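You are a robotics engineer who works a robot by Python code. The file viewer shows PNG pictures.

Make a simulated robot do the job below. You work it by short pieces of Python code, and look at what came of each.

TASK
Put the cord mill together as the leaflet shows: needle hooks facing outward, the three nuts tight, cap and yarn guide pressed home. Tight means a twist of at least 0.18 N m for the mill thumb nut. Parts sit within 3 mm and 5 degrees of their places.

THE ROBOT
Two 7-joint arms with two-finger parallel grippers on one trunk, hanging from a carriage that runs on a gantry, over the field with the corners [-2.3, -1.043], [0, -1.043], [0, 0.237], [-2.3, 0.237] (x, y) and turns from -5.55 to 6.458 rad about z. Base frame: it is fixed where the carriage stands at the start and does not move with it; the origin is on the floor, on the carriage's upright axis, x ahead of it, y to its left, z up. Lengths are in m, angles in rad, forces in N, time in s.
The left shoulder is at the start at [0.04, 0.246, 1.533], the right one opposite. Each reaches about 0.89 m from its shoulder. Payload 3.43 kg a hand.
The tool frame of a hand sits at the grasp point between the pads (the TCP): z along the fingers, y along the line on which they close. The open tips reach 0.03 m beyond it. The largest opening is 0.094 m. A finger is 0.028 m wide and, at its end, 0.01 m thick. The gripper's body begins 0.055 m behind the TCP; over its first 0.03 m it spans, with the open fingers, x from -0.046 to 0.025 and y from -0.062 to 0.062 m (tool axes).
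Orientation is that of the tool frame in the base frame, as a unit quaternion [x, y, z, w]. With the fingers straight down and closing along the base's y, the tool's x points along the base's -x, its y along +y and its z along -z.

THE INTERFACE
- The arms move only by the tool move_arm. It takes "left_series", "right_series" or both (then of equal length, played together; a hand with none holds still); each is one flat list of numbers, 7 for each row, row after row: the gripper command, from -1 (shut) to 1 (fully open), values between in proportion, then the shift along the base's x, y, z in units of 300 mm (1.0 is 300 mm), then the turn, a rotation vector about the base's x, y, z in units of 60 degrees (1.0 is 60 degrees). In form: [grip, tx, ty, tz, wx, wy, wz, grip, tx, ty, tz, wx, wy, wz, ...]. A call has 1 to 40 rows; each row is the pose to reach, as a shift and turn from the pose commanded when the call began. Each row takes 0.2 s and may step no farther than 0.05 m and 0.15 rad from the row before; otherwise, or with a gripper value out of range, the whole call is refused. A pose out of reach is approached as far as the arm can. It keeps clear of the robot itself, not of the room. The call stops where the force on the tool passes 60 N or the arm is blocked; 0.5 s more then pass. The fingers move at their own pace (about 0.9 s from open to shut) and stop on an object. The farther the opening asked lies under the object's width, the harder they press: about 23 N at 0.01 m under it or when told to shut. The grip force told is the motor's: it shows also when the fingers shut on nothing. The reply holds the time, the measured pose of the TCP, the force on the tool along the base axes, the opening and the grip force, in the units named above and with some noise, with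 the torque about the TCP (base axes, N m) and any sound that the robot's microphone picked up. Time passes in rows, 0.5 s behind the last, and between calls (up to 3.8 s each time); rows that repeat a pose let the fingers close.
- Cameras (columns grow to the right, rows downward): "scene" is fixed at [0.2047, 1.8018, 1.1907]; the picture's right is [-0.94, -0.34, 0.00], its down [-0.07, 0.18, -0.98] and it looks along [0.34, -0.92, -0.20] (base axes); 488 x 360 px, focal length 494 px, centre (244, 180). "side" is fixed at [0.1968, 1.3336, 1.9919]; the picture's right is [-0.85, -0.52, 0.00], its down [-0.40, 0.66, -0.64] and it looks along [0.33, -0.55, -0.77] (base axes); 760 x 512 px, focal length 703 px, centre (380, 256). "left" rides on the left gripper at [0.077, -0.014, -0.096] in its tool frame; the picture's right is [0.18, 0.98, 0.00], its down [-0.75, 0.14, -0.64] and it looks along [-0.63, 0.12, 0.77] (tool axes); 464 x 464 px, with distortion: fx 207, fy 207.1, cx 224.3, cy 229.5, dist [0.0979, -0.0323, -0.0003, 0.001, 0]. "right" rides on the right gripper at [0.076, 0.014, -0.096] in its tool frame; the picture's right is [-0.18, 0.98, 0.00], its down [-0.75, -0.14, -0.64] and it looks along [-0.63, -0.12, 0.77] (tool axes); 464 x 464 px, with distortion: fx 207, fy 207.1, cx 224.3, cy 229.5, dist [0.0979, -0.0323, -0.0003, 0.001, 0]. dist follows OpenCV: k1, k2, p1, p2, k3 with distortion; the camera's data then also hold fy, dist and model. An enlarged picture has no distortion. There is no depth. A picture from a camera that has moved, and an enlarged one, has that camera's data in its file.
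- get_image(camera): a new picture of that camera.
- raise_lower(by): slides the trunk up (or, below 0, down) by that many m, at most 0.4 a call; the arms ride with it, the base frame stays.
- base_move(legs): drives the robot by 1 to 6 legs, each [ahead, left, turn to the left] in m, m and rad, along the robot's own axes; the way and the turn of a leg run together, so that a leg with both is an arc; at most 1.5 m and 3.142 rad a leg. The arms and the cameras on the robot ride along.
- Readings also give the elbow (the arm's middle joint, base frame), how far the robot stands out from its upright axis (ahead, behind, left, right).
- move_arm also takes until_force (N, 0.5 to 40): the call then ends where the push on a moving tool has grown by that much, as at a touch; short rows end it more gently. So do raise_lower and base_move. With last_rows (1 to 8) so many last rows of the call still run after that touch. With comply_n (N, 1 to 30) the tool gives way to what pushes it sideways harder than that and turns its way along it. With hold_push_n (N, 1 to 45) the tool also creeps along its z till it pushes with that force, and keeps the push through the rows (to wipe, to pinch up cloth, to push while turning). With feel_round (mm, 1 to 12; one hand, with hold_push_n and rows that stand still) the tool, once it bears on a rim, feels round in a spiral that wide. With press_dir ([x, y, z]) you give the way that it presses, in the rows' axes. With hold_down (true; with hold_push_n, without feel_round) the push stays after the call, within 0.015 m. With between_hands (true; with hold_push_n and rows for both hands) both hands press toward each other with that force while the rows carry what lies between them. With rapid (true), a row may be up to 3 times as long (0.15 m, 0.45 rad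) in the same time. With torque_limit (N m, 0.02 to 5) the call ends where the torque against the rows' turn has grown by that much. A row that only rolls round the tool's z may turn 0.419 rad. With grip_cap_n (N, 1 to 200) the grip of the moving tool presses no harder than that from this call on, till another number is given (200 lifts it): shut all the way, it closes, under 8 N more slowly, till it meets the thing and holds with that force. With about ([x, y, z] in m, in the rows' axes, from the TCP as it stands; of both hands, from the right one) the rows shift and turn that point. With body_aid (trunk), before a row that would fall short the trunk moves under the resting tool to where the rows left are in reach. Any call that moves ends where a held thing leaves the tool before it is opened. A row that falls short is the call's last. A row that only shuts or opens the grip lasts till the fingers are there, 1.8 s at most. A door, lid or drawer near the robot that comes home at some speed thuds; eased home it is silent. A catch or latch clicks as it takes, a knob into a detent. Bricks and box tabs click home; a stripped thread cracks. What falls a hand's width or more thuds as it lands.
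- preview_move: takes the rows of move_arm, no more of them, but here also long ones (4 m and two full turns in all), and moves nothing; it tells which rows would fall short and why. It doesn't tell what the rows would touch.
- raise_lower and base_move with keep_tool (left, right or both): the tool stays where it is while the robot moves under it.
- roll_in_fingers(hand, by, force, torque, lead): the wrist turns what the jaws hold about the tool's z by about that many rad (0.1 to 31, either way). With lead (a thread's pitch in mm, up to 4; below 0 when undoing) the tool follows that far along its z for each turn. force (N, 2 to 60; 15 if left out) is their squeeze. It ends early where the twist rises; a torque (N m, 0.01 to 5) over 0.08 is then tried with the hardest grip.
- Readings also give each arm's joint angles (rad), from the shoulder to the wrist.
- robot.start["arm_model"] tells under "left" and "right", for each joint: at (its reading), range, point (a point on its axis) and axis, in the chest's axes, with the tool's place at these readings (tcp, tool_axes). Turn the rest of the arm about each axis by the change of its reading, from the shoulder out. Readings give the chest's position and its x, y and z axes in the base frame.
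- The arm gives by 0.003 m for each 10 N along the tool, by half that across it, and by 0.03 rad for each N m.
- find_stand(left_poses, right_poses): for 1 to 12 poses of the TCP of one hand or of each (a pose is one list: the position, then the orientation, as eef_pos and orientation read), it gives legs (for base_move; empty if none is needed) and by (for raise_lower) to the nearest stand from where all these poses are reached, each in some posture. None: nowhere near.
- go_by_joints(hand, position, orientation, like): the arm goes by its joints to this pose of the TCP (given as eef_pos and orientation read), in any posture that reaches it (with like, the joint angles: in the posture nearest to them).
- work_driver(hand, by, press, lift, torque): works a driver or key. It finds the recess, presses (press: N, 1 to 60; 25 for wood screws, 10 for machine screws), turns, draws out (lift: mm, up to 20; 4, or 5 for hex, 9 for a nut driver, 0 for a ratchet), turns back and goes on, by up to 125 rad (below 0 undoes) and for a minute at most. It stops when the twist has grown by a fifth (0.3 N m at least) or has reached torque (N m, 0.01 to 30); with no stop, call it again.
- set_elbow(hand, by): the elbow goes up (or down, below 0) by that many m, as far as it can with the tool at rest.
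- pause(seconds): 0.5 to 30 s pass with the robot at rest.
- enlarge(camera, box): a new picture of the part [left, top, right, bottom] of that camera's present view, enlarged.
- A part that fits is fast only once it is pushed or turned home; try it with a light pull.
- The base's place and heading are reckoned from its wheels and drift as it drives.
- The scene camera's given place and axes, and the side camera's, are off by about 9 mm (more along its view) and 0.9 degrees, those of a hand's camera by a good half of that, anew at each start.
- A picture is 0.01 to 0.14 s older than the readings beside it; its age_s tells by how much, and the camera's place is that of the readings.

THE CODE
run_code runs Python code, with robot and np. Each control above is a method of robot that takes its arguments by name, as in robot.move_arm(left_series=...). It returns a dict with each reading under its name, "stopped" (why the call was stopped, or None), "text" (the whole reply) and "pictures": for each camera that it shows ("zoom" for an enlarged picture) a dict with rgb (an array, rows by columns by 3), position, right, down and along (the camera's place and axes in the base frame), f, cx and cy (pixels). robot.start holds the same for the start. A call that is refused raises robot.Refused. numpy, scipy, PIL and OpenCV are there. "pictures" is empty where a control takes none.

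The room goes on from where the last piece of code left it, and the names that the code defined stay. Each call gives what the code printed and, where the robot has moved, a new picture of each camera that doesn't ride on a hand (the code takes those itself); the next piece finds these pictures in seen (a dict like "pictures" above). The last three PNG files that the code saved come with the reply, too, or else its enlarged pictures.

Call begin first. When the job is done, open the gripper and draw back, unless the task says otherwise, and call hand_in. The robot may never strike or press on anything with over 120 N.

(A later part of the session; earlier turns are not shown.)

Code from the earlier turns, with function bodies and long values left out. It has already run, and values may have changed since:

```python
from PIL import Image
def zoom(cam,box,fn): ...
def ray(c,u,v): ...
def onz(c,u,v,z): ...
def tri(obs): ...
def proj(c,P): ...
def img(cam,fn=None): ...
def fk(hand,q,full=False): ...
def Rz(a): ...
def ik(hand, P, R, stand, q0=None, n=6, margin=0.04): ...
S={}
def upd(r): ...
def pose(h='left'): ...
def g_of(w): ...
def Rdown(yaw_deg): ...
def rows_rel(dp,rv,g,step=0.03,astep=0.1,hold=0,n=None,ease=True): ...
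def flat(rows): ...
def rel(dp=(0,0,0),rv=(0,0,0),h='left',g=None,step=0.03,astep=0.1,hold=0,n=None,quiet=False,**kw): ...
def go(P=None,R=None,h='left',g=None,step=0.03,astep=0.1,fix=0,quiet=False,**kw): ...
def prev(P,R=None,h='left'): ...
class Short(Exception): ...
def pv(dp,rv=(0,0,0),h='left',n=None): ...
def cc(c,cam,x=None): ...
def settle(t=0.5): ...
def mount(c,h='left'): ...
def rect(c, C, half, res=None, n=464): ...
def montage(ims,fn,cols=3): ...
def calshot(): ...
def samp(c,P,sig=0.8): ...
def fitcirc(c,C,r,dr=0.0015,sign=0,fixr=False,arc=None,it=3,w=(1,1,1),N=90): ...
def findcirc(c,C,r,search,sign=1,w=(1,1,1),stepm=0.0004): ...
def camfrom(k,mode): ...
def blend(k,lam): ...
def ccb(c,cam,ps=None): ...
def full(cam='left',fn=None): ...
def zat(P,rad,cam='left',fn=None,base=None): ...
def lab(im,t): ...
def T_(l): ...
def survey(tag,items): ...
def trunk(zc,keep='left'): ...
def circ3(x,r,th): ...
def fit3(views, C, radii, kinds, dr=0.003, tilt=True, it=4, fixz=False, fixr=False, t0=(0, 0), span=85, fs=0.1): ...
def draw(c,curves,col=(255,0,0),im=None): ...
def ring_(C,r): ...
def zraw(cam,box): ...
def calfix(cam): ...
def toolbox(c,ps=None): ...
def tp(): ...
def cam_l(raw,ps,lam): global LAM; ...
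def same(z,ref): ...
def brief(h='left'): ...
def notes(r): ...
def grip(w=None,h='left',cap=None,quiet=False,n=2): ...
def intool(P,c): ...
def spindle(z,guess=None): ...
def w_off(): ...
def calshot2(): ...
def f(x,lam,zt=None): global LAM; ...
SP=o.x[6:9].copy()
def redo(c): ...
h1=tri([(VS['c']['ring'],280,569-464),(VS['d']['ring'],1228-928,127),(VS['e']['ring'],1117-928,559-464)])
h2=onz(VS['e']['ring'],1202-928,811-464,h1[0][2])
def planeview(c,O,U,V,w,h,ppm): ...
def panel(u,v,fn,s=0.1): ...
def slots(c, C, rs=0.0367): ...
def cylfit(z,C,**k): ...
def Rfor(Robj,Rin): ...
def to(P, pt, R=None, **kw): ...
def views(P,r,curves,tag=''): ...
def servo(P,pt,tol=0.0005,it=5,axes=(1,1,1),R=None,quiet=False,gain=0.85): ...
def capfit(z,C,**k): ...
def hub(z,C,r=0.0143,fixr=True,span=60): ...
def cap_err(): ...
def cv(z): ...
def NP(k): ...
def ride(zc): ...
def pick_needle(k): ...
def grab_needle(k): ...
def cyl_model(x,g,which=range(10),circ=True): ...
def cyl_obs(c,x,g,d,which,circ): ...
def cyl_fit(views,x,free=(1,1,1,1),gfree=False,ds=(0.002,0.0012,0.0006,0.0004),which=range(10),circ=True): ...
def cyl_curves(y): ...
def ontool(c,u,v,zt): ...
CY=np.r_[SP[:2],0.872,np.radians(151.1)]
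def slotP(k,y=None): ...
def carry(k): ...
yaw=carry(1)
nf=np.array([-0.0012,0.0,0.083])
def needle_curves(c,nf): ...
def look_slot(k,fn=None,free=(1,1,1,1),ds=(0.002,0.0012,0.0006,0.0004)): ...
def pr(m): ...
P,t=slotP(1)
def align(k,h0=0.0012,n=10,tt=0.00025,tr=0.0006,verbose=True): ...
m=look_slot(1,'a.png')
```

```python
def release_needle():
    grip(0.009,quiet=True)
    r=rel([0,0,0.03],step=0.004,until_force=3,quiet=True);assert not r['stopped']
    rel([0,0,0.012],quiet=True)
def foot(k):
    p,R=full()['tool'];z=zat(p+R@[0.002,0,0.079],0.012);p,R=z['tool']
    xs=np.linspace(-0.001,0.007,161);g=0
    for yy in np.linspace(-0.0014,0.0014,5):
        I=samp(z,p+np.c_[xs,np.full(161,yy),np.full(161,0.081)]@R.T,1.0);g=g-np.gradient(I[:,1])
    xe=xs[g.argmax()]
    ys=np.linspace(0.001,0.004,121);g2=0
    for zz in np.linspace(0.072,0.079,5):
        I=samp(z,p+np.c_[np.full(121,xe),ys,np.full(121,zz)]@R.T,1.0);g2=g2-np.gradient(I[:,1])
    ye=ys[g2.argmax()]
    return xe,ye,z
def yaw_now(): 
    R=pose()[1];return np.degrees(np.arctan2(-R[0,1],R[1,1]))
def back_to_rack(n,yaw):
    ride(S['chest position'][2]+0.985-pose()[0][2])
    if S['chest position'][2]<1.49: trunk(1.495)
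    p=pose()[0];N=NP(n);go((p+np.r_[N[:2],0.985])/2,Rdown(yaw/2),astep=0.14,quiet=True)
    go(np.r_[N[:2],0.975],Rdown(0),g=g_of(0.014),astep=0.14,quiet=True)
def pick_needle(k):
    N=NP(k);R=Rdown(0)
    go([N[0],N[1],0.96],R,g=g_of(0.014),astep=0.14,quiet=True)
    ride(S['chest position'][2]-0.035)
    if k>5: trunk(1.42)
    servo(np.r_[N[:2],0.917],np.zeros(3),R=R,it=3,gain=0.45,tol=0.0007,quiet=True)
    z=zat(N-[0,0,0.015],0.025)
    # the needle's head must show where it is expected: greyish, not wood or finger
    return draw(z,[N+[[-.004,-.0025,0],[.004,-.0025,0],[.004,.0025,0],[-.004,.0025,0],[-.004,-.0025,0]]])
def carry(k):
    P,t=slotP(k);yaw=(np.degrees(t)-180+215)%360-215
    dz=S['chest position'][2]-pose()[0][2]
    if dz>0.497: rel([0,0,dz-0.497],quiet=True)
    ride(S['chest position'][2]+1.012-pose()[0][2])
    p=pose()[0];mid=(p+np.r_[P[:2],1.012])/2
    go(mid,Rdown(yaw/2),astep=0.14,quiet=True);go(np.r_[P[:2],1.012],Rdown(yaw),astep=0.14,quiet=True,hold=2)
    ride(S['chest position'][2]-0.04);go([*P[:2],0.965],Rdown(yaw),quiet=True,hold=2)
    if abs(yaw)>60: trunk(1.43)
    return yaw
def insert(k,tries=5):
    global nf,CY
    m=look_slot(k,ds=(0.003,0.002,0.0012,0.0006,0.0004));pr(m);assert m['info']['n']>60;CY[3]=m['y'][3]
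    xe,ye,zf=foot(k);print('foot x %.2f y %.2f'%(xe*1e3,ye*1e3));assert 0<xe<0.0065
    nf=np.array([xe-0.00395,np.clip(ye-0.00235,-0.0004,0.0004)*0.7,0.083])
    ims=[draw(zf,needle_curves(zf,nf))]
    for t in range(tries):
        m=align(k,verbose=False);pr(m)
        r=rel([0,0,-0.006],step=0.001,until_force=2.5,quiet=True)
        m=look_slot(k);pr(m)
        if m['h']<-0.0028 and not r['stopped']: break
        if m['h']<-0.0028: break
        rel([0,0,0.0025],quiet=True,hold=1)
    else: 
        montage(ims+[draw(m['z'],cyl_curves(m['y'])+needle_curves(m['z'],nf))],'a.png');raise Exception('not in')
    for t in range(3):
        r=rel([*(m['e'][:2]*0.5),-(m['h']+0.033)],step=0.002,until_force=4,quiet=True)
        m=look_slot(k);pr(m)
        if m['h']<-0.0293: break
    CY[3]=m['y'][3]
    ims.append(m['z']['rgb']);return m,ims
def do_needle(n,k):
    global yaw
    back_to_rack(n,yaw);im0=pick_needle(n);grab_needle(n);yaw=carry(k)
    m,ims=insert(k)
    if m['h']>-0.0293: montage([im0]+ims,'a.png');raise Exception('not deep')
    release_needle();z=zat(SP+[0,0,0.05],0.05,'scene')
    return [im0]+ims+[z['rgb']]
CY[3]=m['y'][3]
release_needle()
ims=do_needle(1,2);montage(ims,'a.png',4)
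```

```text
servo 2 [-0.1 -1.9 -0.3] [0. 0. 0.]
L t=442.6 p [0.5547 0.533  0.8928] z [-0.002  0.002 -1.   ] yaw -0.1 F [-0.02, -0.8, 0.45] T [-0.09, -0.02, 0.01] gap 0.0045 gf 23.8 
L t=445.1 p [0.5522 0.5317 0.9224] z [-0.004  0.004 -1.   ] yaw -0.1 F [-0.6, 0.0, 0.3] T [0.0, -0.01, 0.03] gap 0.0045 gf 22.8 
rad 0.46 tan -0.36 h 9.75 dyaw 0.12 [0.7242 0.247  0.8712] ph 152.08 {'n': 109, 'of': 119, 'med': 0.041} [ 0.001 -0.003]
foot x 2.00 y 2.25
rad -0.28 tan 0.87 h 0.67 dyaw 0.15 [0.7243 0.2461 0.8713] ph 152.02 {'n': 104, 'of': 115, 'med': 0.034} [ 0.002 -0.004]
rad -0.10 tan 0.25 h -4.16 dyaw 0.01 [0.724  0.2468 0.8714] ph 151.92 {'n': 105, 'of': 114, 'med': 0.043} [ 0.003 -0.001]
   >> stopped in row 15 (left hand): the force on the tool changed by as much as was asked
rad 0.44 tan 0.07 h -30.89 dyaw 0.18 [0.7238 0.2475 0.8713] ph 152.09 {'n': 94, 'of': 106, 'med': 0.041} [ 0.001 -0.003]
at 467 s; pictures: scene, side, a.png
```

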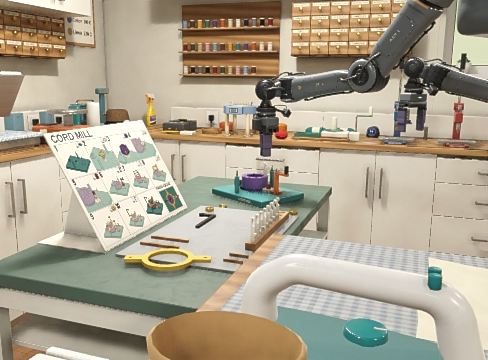

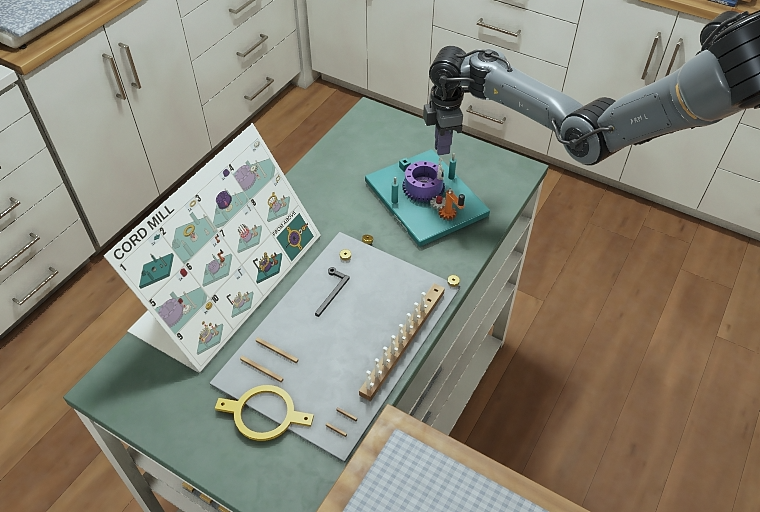

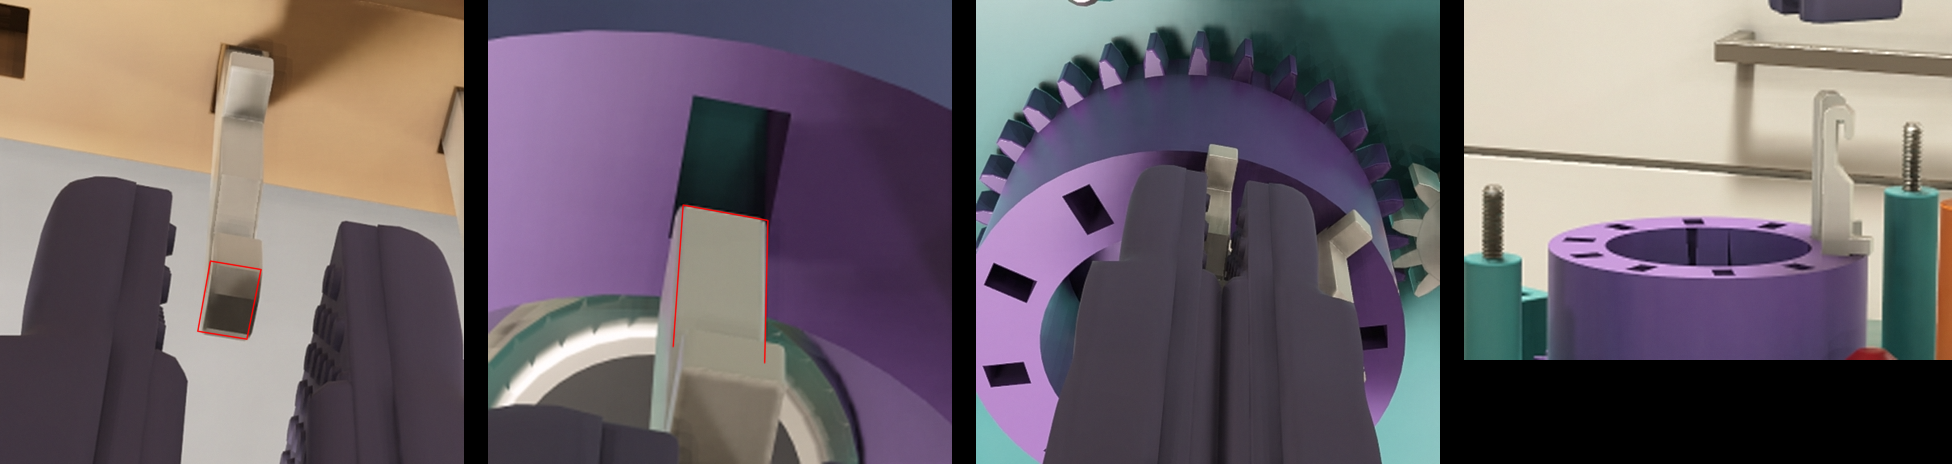

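```python
ims=do_needle(2,3);ims+=do_needle(3,4);montage(ims,'a.png',4)
```

```text
servo 2 [ 0.4 -1.   0.3] [0. 0. 0.]
L t=479.8 p [0.5541 0.562  0.8908] z [ 0.  0. -1.] yaw -0.0 F [-0.15, -0.28, -0.13] T [0.0, -0.01, 0.0] gap 0.0043 gf 23.3 
L t=482.2 p [0.554  0.5627 0.9231] z [ 0.  0. -1.] yaw -0.0 F [-0.2, 0.0, -0.2] T [-0.04, 0.04, 0.0] gap 0.0043 gf 23.2 
rad 0.63 tan -0.18 h 10.57 dyaw -1.30 [0.7237 0.2486 0.8715] ph 150.77 {'n': 93, 'of': 101, 'med': 0.037} [-0.005  0.001]
foot x 2.05 y 2.30
rad 0.16 tan 0.19 h 0.96 dyaw -0.19 [0.7239 0.2479 0.8719] ph 150.92 {'n': 83, 'of': 94, 'med': 0.041} [-0.004  0.   ]
   >> stopped in row 6 (left hand): the force on the tool changed by as much as was asked
rad -0.41 tan -1.60 h -0.99 dyaw -0.33 [0.723  0.2473 0.8711] ph 150.78 {'n': 87, 'of': 94, 'med': 0.031} [-0.004  0.   ]
rad 0.38 tan 0.12 h 1.31 dyaw -0.22 [0.7234 0.2478 0.8718] ph 150.88 {'n': 87, 'of': 96, 'med': 0.028} [-0.004 -0.002]
rad -0.05 tan 0.54 h -4.97 dyaw -0.38 [0.7229 0.2481 0.8719] ph 150.77 {'n': 85, 'of': 91, 'med': 0.034} [-0.004 -0.   ]
   >> stopped in row 15 (left hand): the force on the tool changed by as much as was asked
rad 0.68 tan 0.28 h -31.04 dyaw -0.31 [0.7237 0.2481 0.8715] ph 150.76 {'n': 84, 'of': 86, 'med': 0.031} [0.004 0.001]
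servo 1 [-0.6  0.2 -0.6] [0. 0. 0.]
L t=520.8 p [0.555  0.5914 0.8926] z [ 0.006  0.    -1.   ] yaw -0.0 F [-0.14, -0.15, -0.12] T [-0.01, -0.02, 0.0] gap 0.0043 gf 23.1 
L t=523.3 p [0.5546 0.5913 0.922 ] z [ 0.006  0.    -1.   ] yaw -0.0 F [-0.1, 0.2, -0.4] T [0.03, -0.02, 0.01] gap 0.0043 gf 23.2 
rad 0.01 tan -1.82 h 10.32 dyaw -1.61 [0.7229 0.2474 0.8709] ph 149.10 {'n': 96, 'of': 103, 'med': 0.039} [0.007 0.   ]
foot x 3.80 y 2.30
rad -0.31 tan -0.01 h 0.70 dyaw 0.39 [0.723  0.2474 0.8713] ph 149.15 {'n': 94, 'of': 104, 'med': 0.031} [ 0.005 -0.   ]
rad 0.43 tan -0.15 h -4.75 dyaw 0.41 [0.7231 0.2477 0.8712] ph 149.21 {'n': 87, 'of': 97, 'med': 0.041} [0.006 0.   ]
   >> stopped in row 15 (left hand): the force on the tool changed by as much as was asked
rad 0.12 tan -0.02 h -30.39 dyaw 0.98 [0.7232 0.2479 0.8719] ph 149.78 {'n': 82, 'of': 86, 'med': 0.038} [ 0.007 -0.003]
at 544 s; pictures: scene, side, a.png
```

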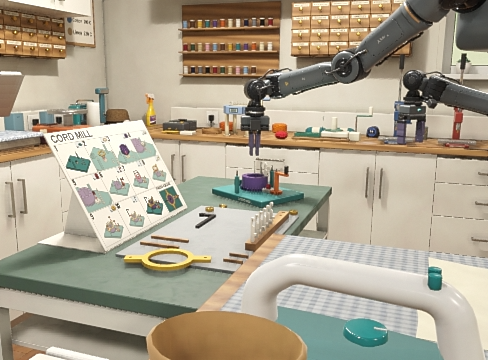

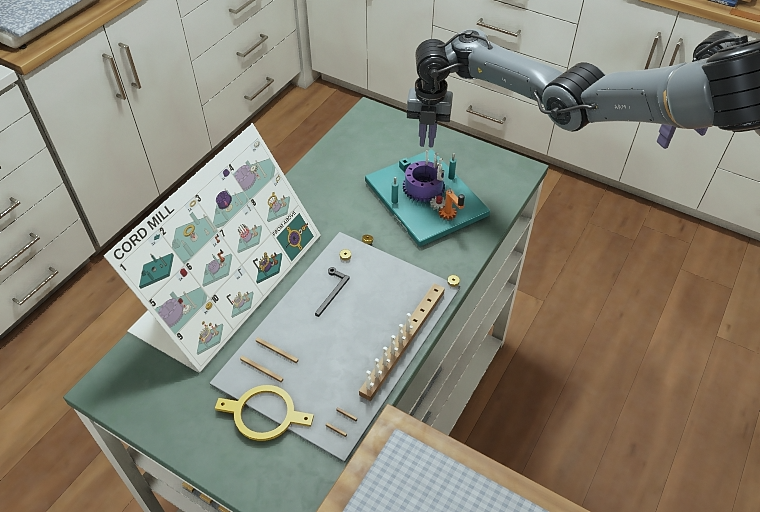

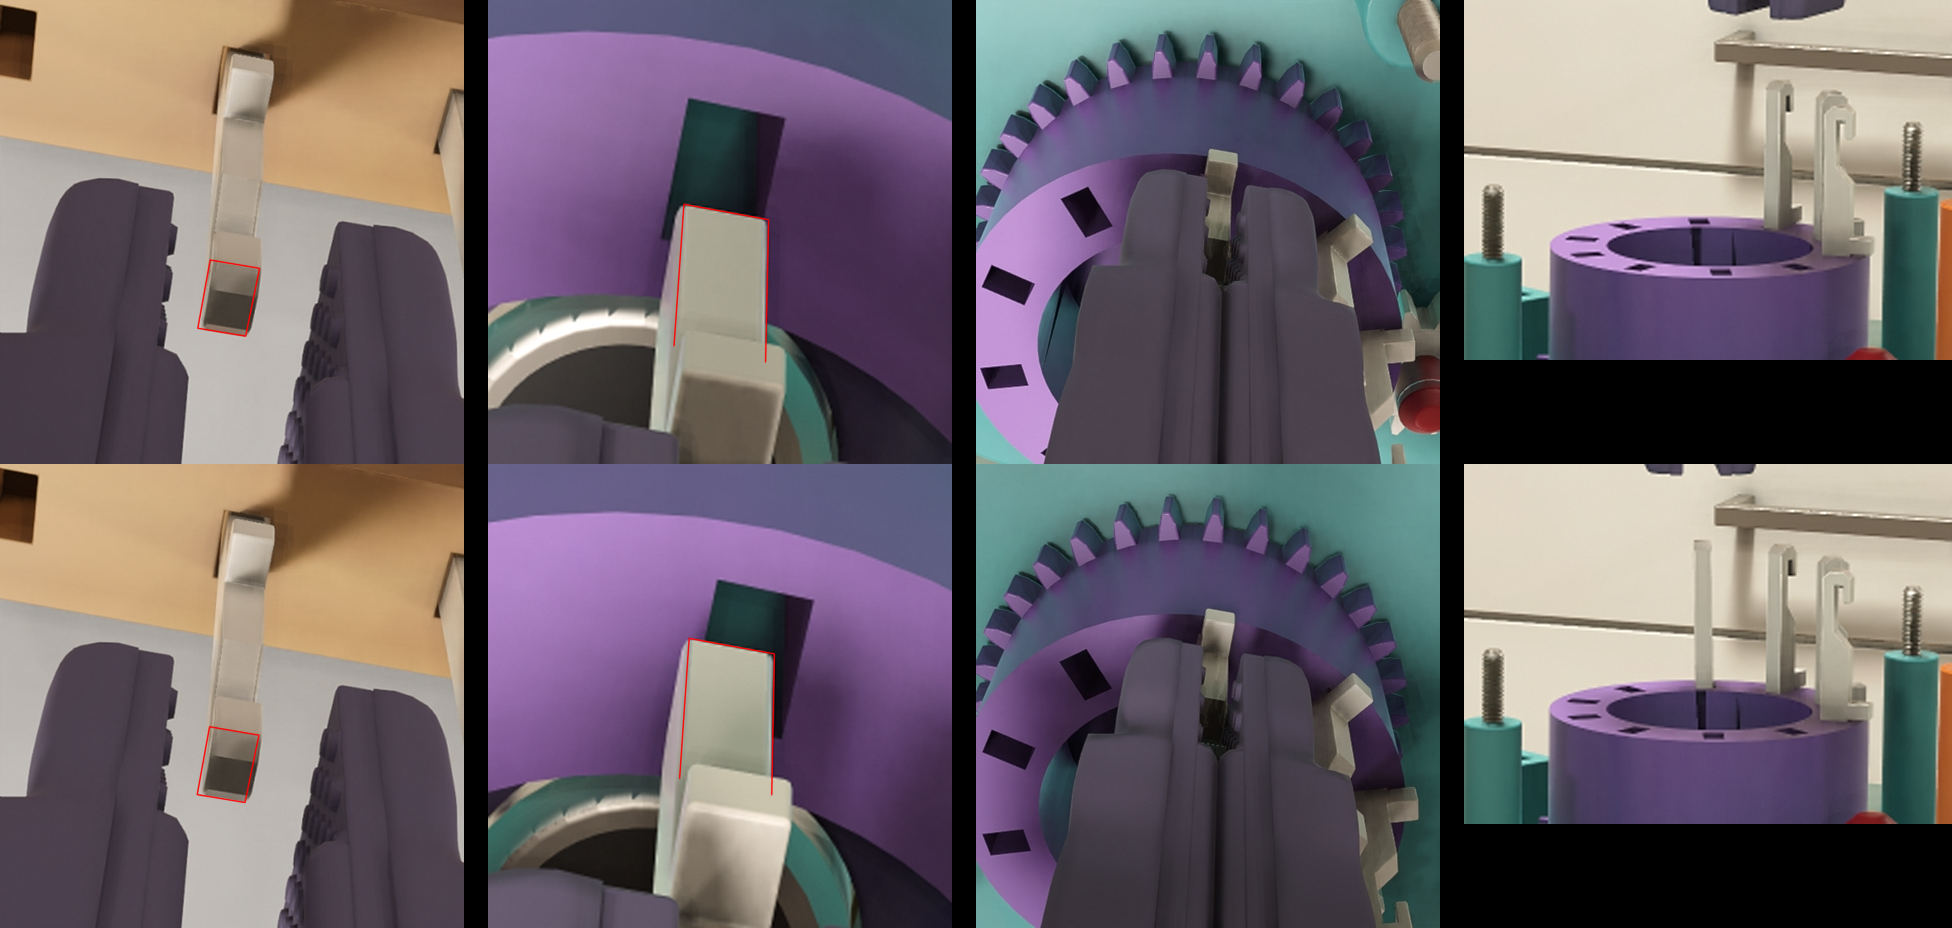

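```python
ims=do_needle(4,5);ims+=do_needle(5,6);montage(ims,'a.png',4)
```

```text
servo 1 [-0.4  0.3  0.5] [0. 0. 0.]
L t=558.6 p [0.5539 0.6211 0.8917] z [ 0.004  0.002 -1.   ] yaw 0.3 F [-0.38, 0.3, 0.3] T [0.01, 0.02, -0.01] gap 0.0043 gf 22.7 
L t=561.1 p [0.5533 0.6222 0.9215] z [ 0.004  0.002 -1.   ] yaw 0.3 F [1.0, -0.7, -0.4] T [-0.01, 0.01, -0.01] gap 0.0043 gf 23.1 
rad -0.62 tan -4.84 h 11.98 dyaw -3.41 [0.7228 0.2463 0.8718] ph 146.36 {'n': 100, 'of': 107, 'med': 0.047} [-0.003 -0.004]
foot x 3.55 y 2.32
rad -0.43 tan -0.36 h 1.56 dyaw -0.21 [0.7229 0.247  0.8714] ph 146.32 {'n': 97, 'of': 102, 'med': 0.038} [-0.003 -0.005]
rad -0.21 tan 0.35 h -5.43 dyaw -0.23 [0.723  0.2475 0.8706] ph 146.25 {'n': 95, 'of': 103, 'med': 0.046} [-0.004 -0.005]
   >> stopped in row 14 (left hand): the force on the tool changed by as much as was asked
rad -0.30 tan 0.02 h -30.62 dyaw 0.18 [0.7231 0.2465 0.8716] ph 146.72 {'n': 83, 'of': 90, 'med': 0.041} [-0.003 -0.005]
servo 0 [-0.  -0.5  1.3] [0. 0. 0.]
L t=604.9 p [0.5539 0.6528 0.8906] z [ 0.002  0.006 -1.   ] yaw 0.1 F [0.09, -0.14, 0.16] T [-0.04, 0.02, 0.01] gap 0.0046 gf 22.6 
L t=607.3 p [0.5534 0.6529 0.9206] z [ 0.002  0.006 -1.   ] yaw 0.1 F [0.6, 0.4, 0.0] T [-0.04, 0.01, 0.01] gap 0.0046 gf 22.7 
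rad 0.76 tan -0.50 h 10.35 dyaw -0.14 [0.7235 0.2468 0.8721] ph 146.65 {'n': 104, 'of': 114, 'med': 0.053} [-0.001  0.   ]
foot x 2.25 y 2.32
rad -0.24 tan -0.18 h 0.82 dyaw -0.12 [0.7241 0.2455 0.872 ] ph 146.70 {'n': 85, 'of': 105, 'med': 0.049} [-0.     0.002]
rad 0.88 tan 0.54 h -4.56 dyaw -0.68 [0.7231 0.2466 0.8711] ph 146.09 {'n': 100, 'of': 108, 'med': 0.045} [0.002 0.001]
   >> stopped in row 15 (left hand): the force on the tool changed by as much as was asked
rad 0.19 tan -0.07 h -31.62 dyaw -0.44 [0.7234 0.2471 0.8711] ph 146.35 {'n': 81, 'of': 88, 'med': 0.035} [-0.  0.]
at 634 s; pictures: scene, side, a.png
```

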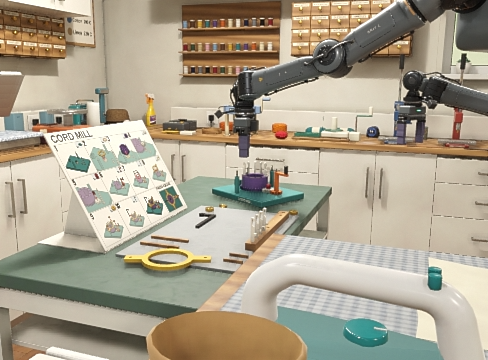

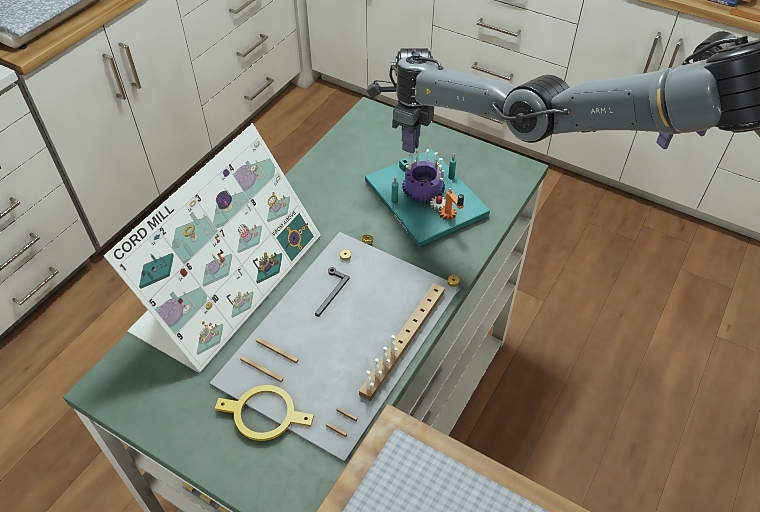

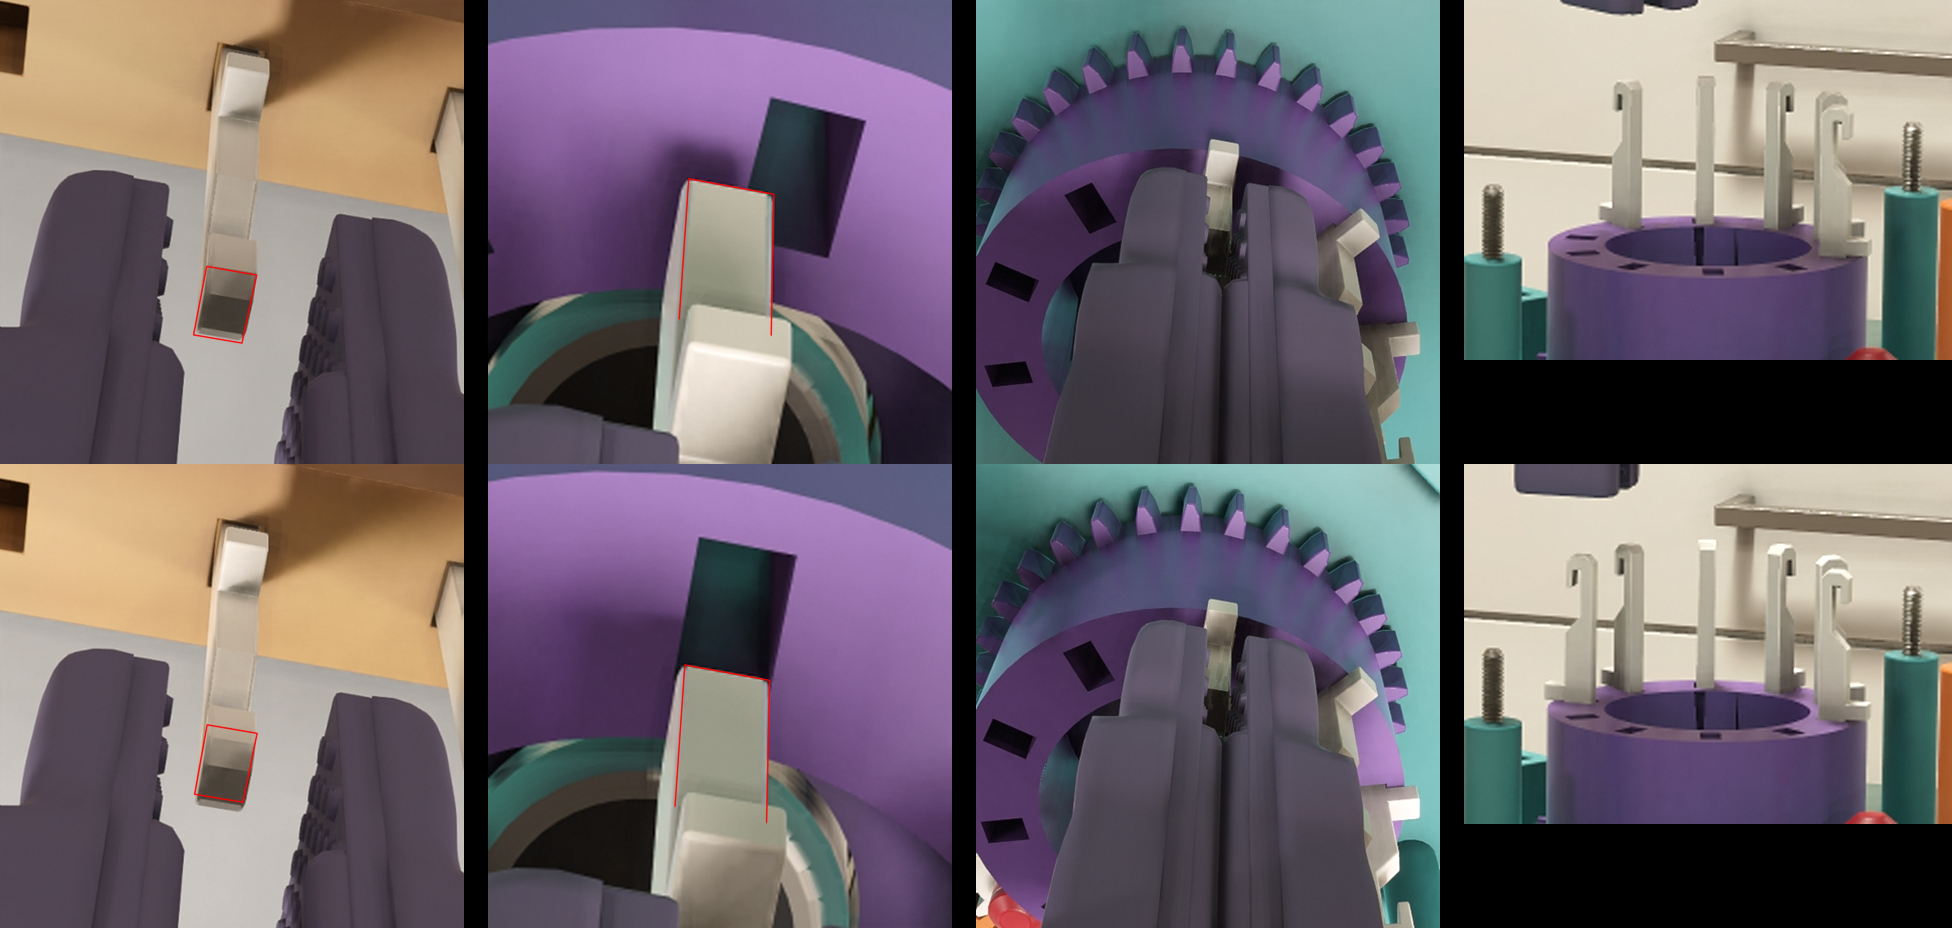

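```python
ims=do_needle(6,7);ims+=do_needle(7,8);montage(ims,'a.png',4)
```

```text
servo 2 [-0.6 -1.   0.5] [0. 0. 0.]
L t=651.3 p [0.5547 0.6822 0.8918] z [ 0.002  0.002 -1.   ] yaw 0.0 F [0.2, -0.12, 0.12] T [-0.04, 0.0, 0.01] gap 0.0047 gf 23.5 
L t=653.8 p [0.5542 0.6811 0.9226] z [ 0.002  0.002 -1.   ] yaw -0.1 F [0.0, -0.4, -0.1] T [-0.02, 0.02, -0.01] gap 0.0047 gf 23.1 
rad 1.21 tan -0.40 h 9.90 dyaw -0.40 [0.7236 0.2465 0.8717] ph 145.83 {'n': 95, 'of': 104, 'med': 0.054} [0.001 0.005]
foot x 3.75 y 2.25
rad 0.30 tan -0.06 h 0.98 dyaw -0.44 [0.7228 0.2454 0.8713] ph 145.81 {'n': 85, 'of': 100, 'med': 0.049} [0.001 0.003]
rad 0.15 tan -0.21 h -4.14 dyaw 0.72 [0.7242 0.2476 0.8721] ph 146.91 {'n': 81, 'of': 98, 'med': 0.047} [0.002 0.004]
rad 0.32 tan 0.16 h -30.69 dyaw 0.01 [0.7232 0.2467 0.8712] ph 146.22 {'n': 70, 'of': 87, 'med': 0.054} [0.001 0.004]
servo 1 [ 0.6 -0.4 -0.4] [0. 0. 0.]
L t=689.5 p [0.5536 0.712  0.8917] z [ 0.002 -0.002 -1.   ] yaw -0.5 F [-0.06, 0.26, -0.08] T [0.03, 0.01, -0.02] gap 0.0046 gf 23.0 
L t=691.9 p [0.5519 0.7124 0.9194] z [ 0.004 -0.    -1.   ] yaw -0.5 F [-0.2, 0.2, -0.1] T [-0.02, -0.02, -0.01] gap 0.0046 gf 23.3 
rad -0.04 tan 1.34 h 11.24 dyaw -0.19 [0.7232 0.2459 0.8714] ph 146.08 {'n': 94, 'of': 101, 'med': 0.032} [0.004 0.   ]
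foot x 2.30 y 2.15
rad 0.07 tan 0.18 h 1.37 dyaw -0.04 [0.7222 0.2467 0.8719] ph 146.09 {'n': 83, 'of': 90, 'med': 0.037} [ 0.006 -0.   ]
rad 0.60 tan 0.20 h -3.41 dyaw 0.02 [0.7225 0.2462 0.8706] ph 146.19 {'n': 87, 'of': 95, 'med': 0.044} [0.004 0.001]
   >> stopped in row 15 (left hand): the force on the tool changed by as much as was asked
rad 0.39 tan -0.17 h -31.01 dyaw 0.45 [0.7228 0.2466 0.8713] ph 146.63 {'n': 74, 'of': 80, 'med': 0.038} [0.007 0.001]
at 712 s; pictures: scene, side, a.png
```

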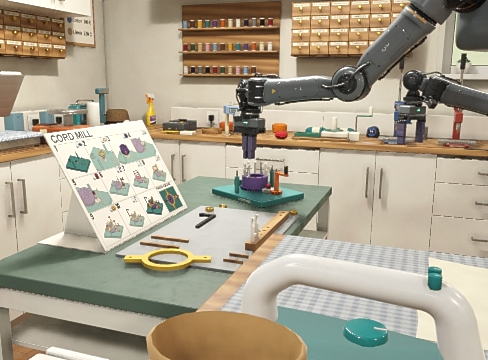

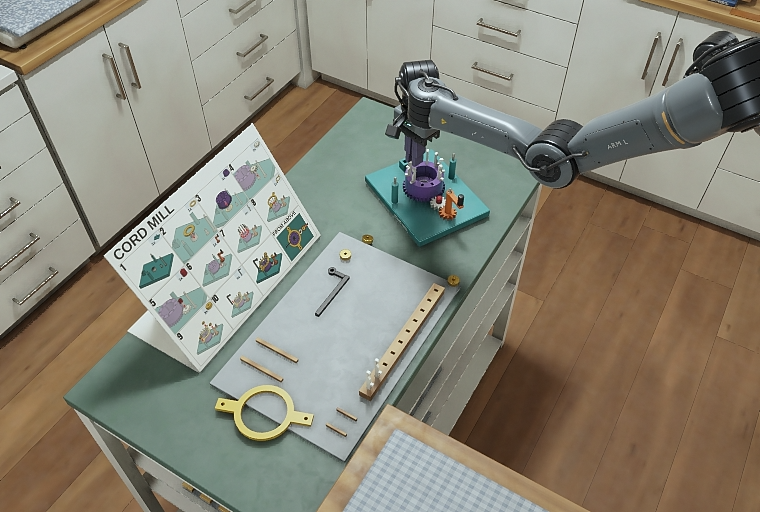

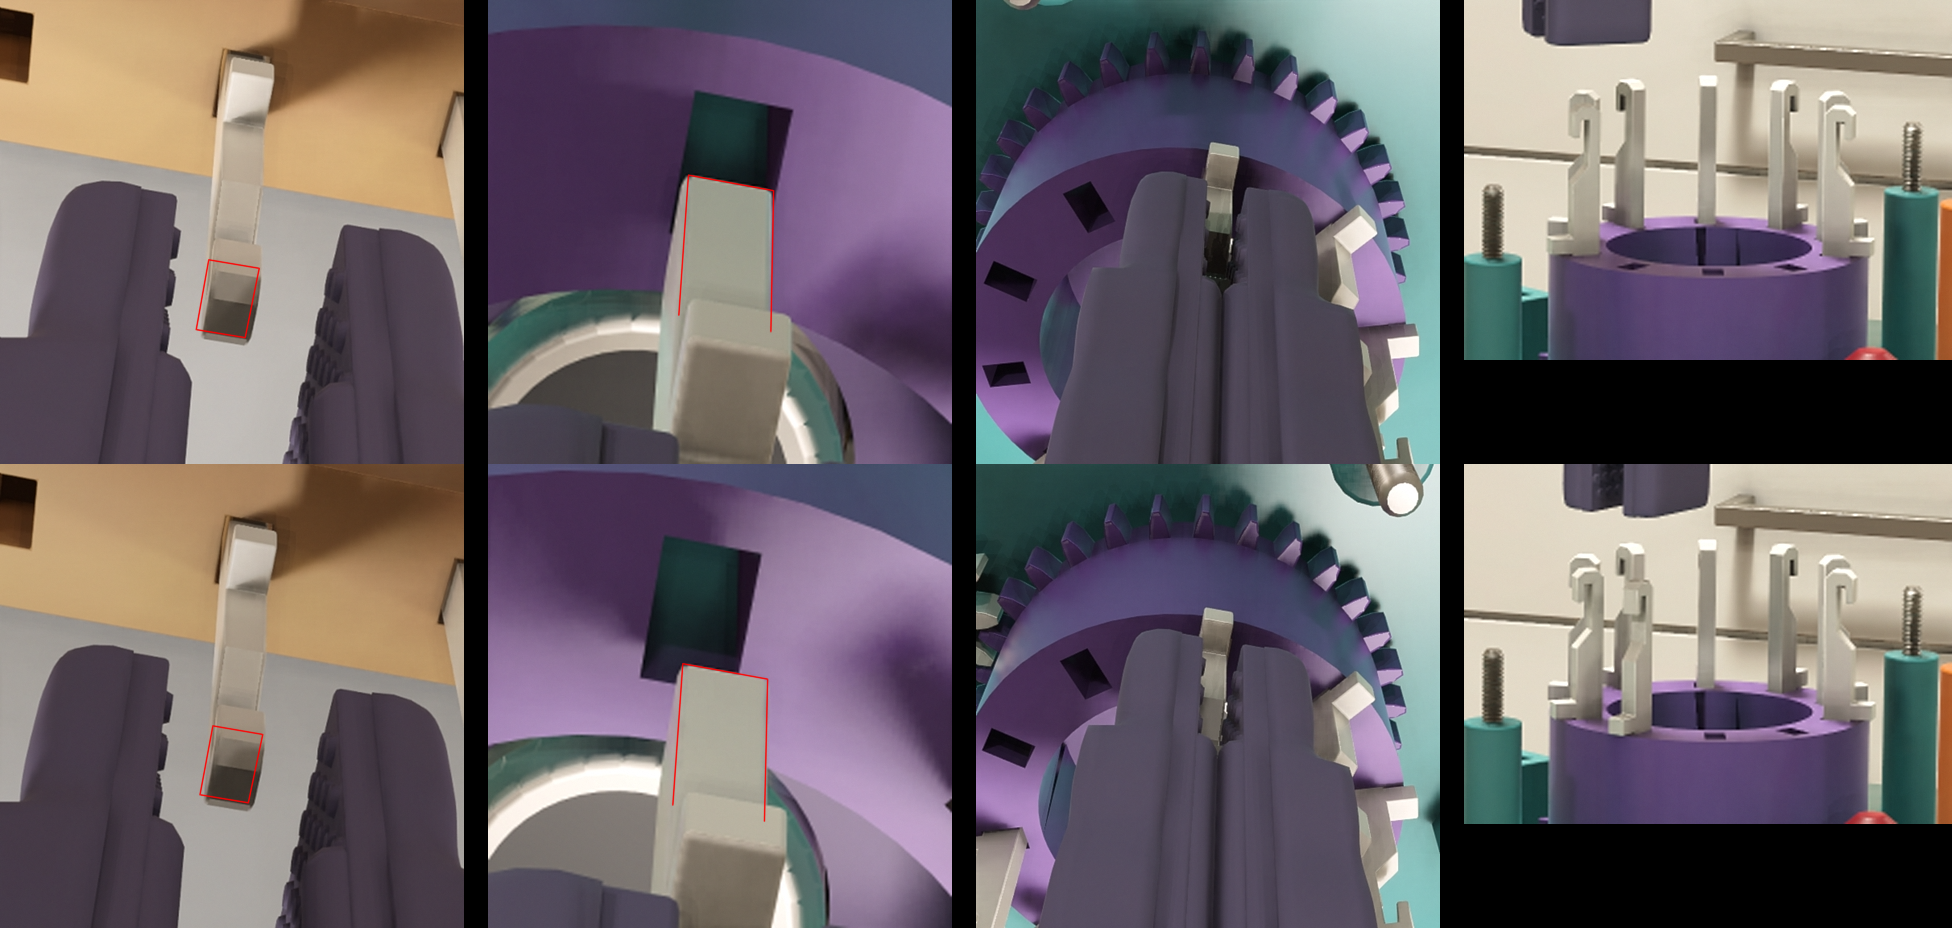

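```python
EMPTY=[9,10];CY[2]=0.8714
def look_slot(k,fn=None,ds=(0.002,0.0012,0.0006,0.0004)):
    P,t=slotP(k);z=zat(P+[0,0,0.002]-0.006*np.array([np.cos(t),np.sin(t),0]),0.042)
    y,info=cyl_fit([z],CY,free=(1,1,0,1),ds=ds,which=EMPTY);info['n']+=25
    p,R=z['tool'];Ps,ts=slotP(k,y);e=Ps-(p+R@nf);u=np.array([np.cos(ts),np.sin(ts),0]);v=np.array([-u[1],u[0],0])
    dy=(ts-np.arctan2(R[1,0],R[0,0])+np.pi)%(2*np.pi)-np.pi
    if fn: Image.fromarray(draw(z,cyl_curves(y)+needle_curves(z,nf))).save(fn)
    return dict(e=e,er=e@u,et=e@v,h=-e[2],dyaw=dy,y=y,info=info,z=z,u=u,v=v,tilt=R[:,2])
ims=do_needle(8,9);montage(ims,'a.png',4)
```

```text
servo 2 [ 0.9  1.1 -0.2] [0. 0. 0.]
L t=728.8 p [0.5542 0.7414 0.8908] z [-0.     0.004 -1.   ] yaw 0.1 F [0.23, 0.22, -0.34] T [-0.03, 0.01, 0.01] gap 0.0044 gf 22.3 
L t=731.2 p [0.5541 0.74   0.9216] z [-0.     0.004 -1.   ] yaw 0.1 F [1.3, 0.0, -0.7] T [0.0, 0.02, 0.03] gap 0.0044 gf 23.4 
rad 0.79 tan -0.03 h 9.27 dyaw 0.07 [0.7229 0.247  0.8714] ph 146.47 {'n': 94, 'of': 74, 'med': 0.034} [0.001 0.   ]
foot x 2.15 y 2.12
rad 0.22 tan 0.05 h 1.48 dyaw 0.24 [0.7235 0.2464 0.8714] ph 146.67 {'n': 91, 'of': 70, 'med': 0.037} [0.001 0.   ]
rad -0.12 tan -0.34 h -5.16 dyaw 0.17 [0.7226 0.2465 0.8714] ph 146.67 {'n': 81, 'of': 61, 'med': 0.05} [-0.    -0.003]
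   >> stopped in row 14 (left hand): the force on the tool changed by as much as was asked
rad -0.20 tan 0.09 h -30.75 dyaw 0.07 [0.723  0.2464 0.8714] ph 146.57 {'n': 79, 'of': 56, 'med': 0.042} [0.001 0.   ]
at 753 s; pictures: scene, side, a.png
```

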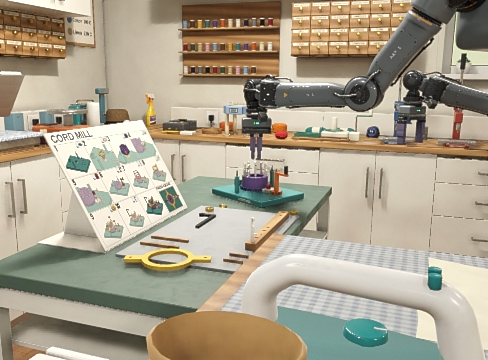

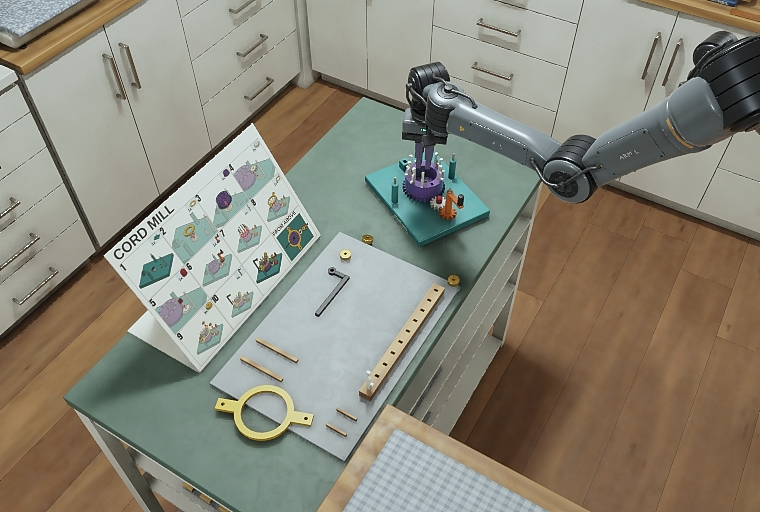

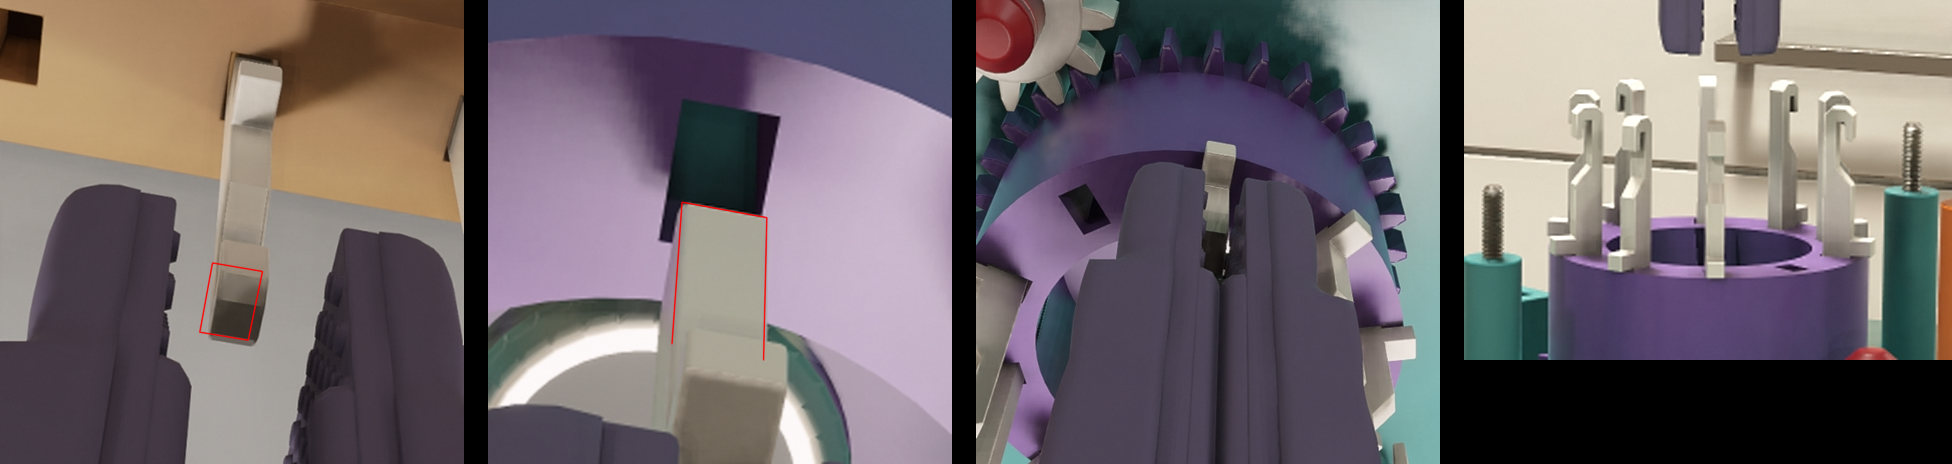

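```python
EMPTY=[0]
def look_slot(k,fn=None,ds=(0.002,0.0012,0.0006,0.0004)):
    P,t=slotP(k);z=zat(P+[0,0,0.002]-0.006*np.array([np.cos(t),np.sin(t),0]),0.042)
    y,info=cyl_fit([z],CY,free=(1,1,0,len(ds)>4),ds=ds,which=EMPTY);info['n']+=30
    p,R=z['tool'];Ps,ts=slotP(k,y);e=Ps-(p+R@nf);u=np.array([np.cos(ts),np.sin(ts),0]);v=np.array([-u[1],u[0],0])
    dy=(ts-np.arctan2(R[1,0],R[0,0])+np.pi)%(2*np.pi)-np.pi
    if fn: Image.fromarray(draw(z,cyl_curves(y)+needle_curves(z,nf))).save(fn)
    return dict(e=e,er=e@u,et=e@v,h=-e[2],dyaw=dy,y=y,info=info,z=z,u=u,v=v,tilt=R[:,2])
ims=do_needle(9,0);montage(ims,'a.png',4)
go([SP[0]+0.045,SP[1]-0.02,0.985],Rdown(-25),g=g_of(0.06),hold=2)
z=zat(SP+[0,0,0.04],0.06,fn='b.png')
```

```text
servo 2 [1.8 0.1 0.2] [0. 0. 0.]
L t=769.6 p [0.5525 0.7727 0.8927] z [-0.006  0.    -1.   ] yaw -0.1 F [-0.07, -0.16, -0.21] T [-0.02, -0.01, -0.02] gap 0.0045 gf 23.0 
L t=772.1 p [0.5532 0.772  0.9235] z [-0.006  0.    -1.   ] yaw -0.1 F [-0.7, 0.0, -1.8] T [0.02, 0.0, -0.01] gap 0.0045 gf 23.0 
rad 2.88 tan -0.37 h 9.66 dyaw 0.11 [0.7233 0.2476 0.8714] ph 146.39 {'n': 75, 'of': 49, 'med': 0.031} [0.003 0.001]
foot x 2.05 y 2.35
rad 0.09 tan 0.18 h 1.59 dyaw 0.08 [0.723  0.2478 0.8714] ph 146.39 {'n': 69, 'of': 45, 'med': 0.054} [ 0. -0.]
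rad -0.10 tan -0.25 h -4.06 dyaw 0.11 [0.7232 0.2473 0.8714] ph 146.39 {'n': 64, 'of': 41, 'med': 0.038} [ 0.004 -0.001]
   >> stopped in row 15 (left hand): the force on the tool changed by as much as was asked
rad -0.23 tan 0.17 h -30.15 dyaw 0.12 [0.7229 0.2465 0.8714] ph 146.39 {'n': 53, 'of': 30, 'med': 0.074} [ 0.003 -0.001]
L t=791.7 p [0.7681 0.2261 0.9829] z [ 0.001  0.004 -1.   ] yaw -24.7 F [0.13, -0.22, -0.19] T [-0.03, -0.01, -0.02] gap 0.0599 gf 0.1
at 792 s; pictures: scene, side, a.png, b.png
```

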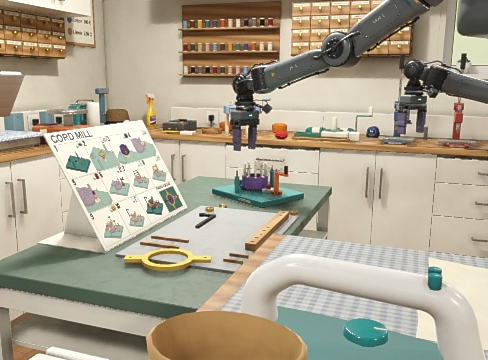

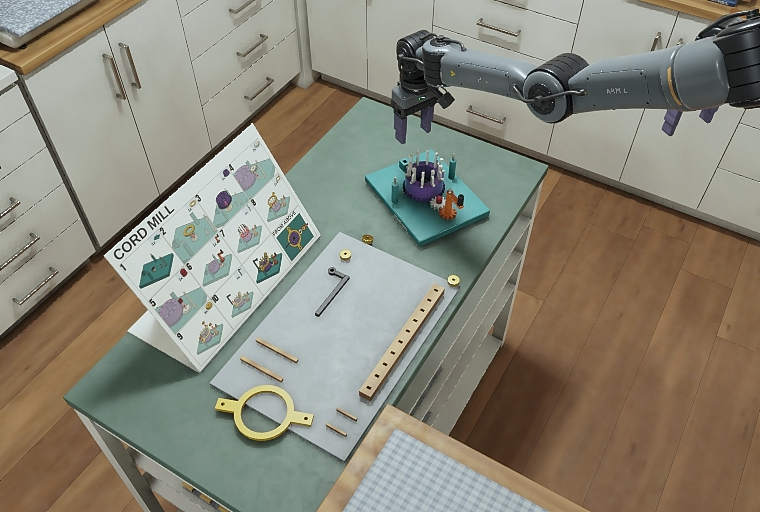

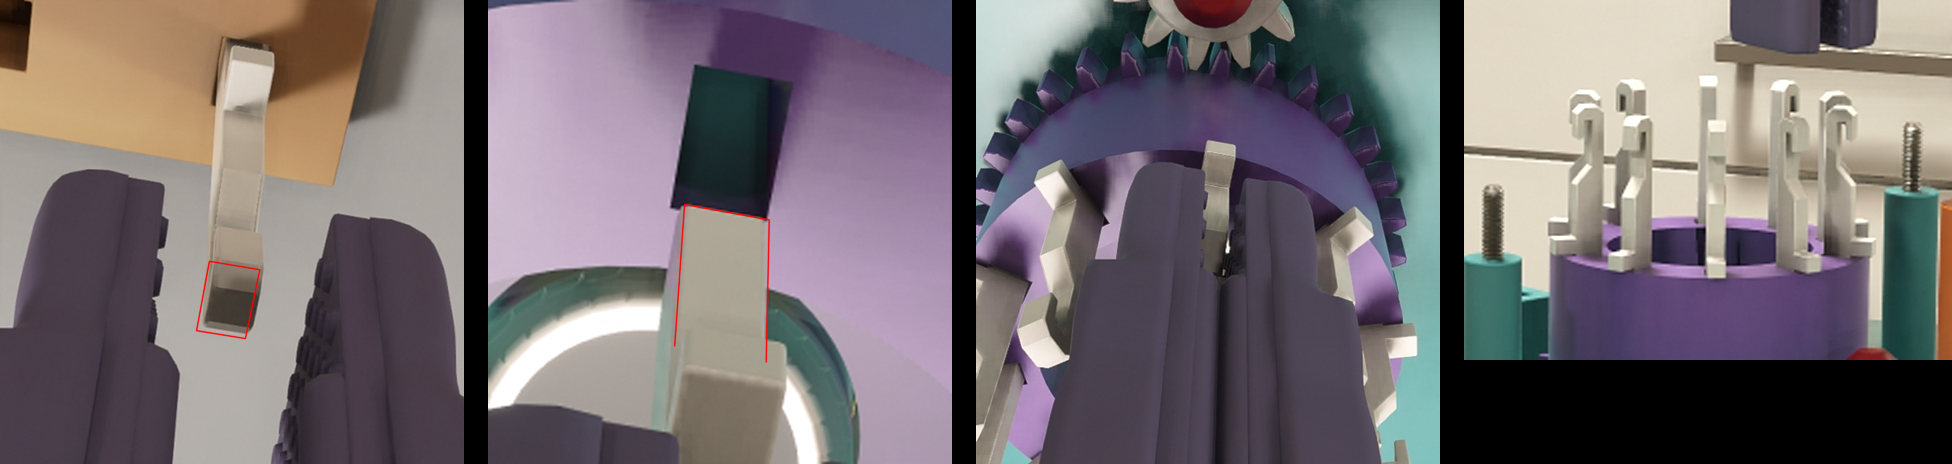

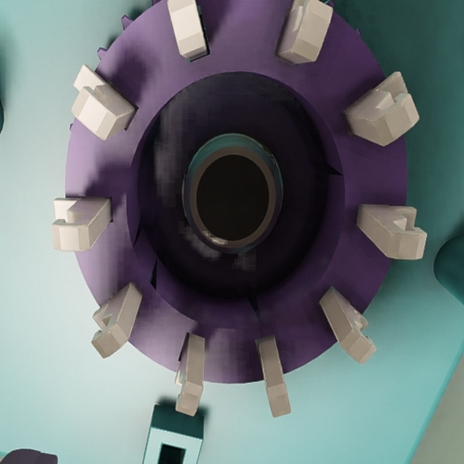

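```python
go([0.66,0.45,0.99],Rdown(0),g=g_of(0.034),quiet=True) if S['chest position'][2]>1.47 else (ride(1.475),go([0.66,0.45,0.985],Rdown(0),g=g_of(0.034),quiet=True))
go([0.60,0.72,0.975],Rdown(20),quiet=True)
ride(S['chest position'][2]-0.06);trunk(1.35)
H1=h1[0].copy();H2=h2.copy();ur=(H2-H1)/np.linalg.norm(H2-H1);GP=H1+ur*0.007
go([GP[0],GP[1],0.90],Rdown(20),quiet=True)
ride(1.31);trunk(1.24);settle();brief();print(S['left_joint angles'],S['left_elbow'])
z=zat(H1+ur*0.02,0.04,fn='a.png');zat((H1+H2)/2,0.075,'scene','b.png')
```

```text
>> left hand out of reach, approached as far as the arm can: row 1
L t=799.9 p [0.5989 0.7195 0.9144] z [-0.001  0.004 -1.   ] yaw 20.0 F [0.0, -0.3, 0.2] T [0.0, 0.03, -0.02] gap 0.0335 gf 0.2 
Traceback (most recent call last):
  File "code93", line 3, in <module>
    ride(S['chest position'][2]-0.06);trunk(1.35)
                                      ~~~~~^^^^^^
  File "code24", line 4, in trunk
    r=upd(robot.raise_lower(by=float(d),keep_tool=keep) if keep else robot.raise_lower(by=float(d)));notes(r)
                                                                                                     ~~~~~^^^
  File "code32", line 11, in notes
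    if bad: brief(); raise Short()
                     ^^^^^^^^^^^^^
Short
at 800 s; pictures: scene, side
```

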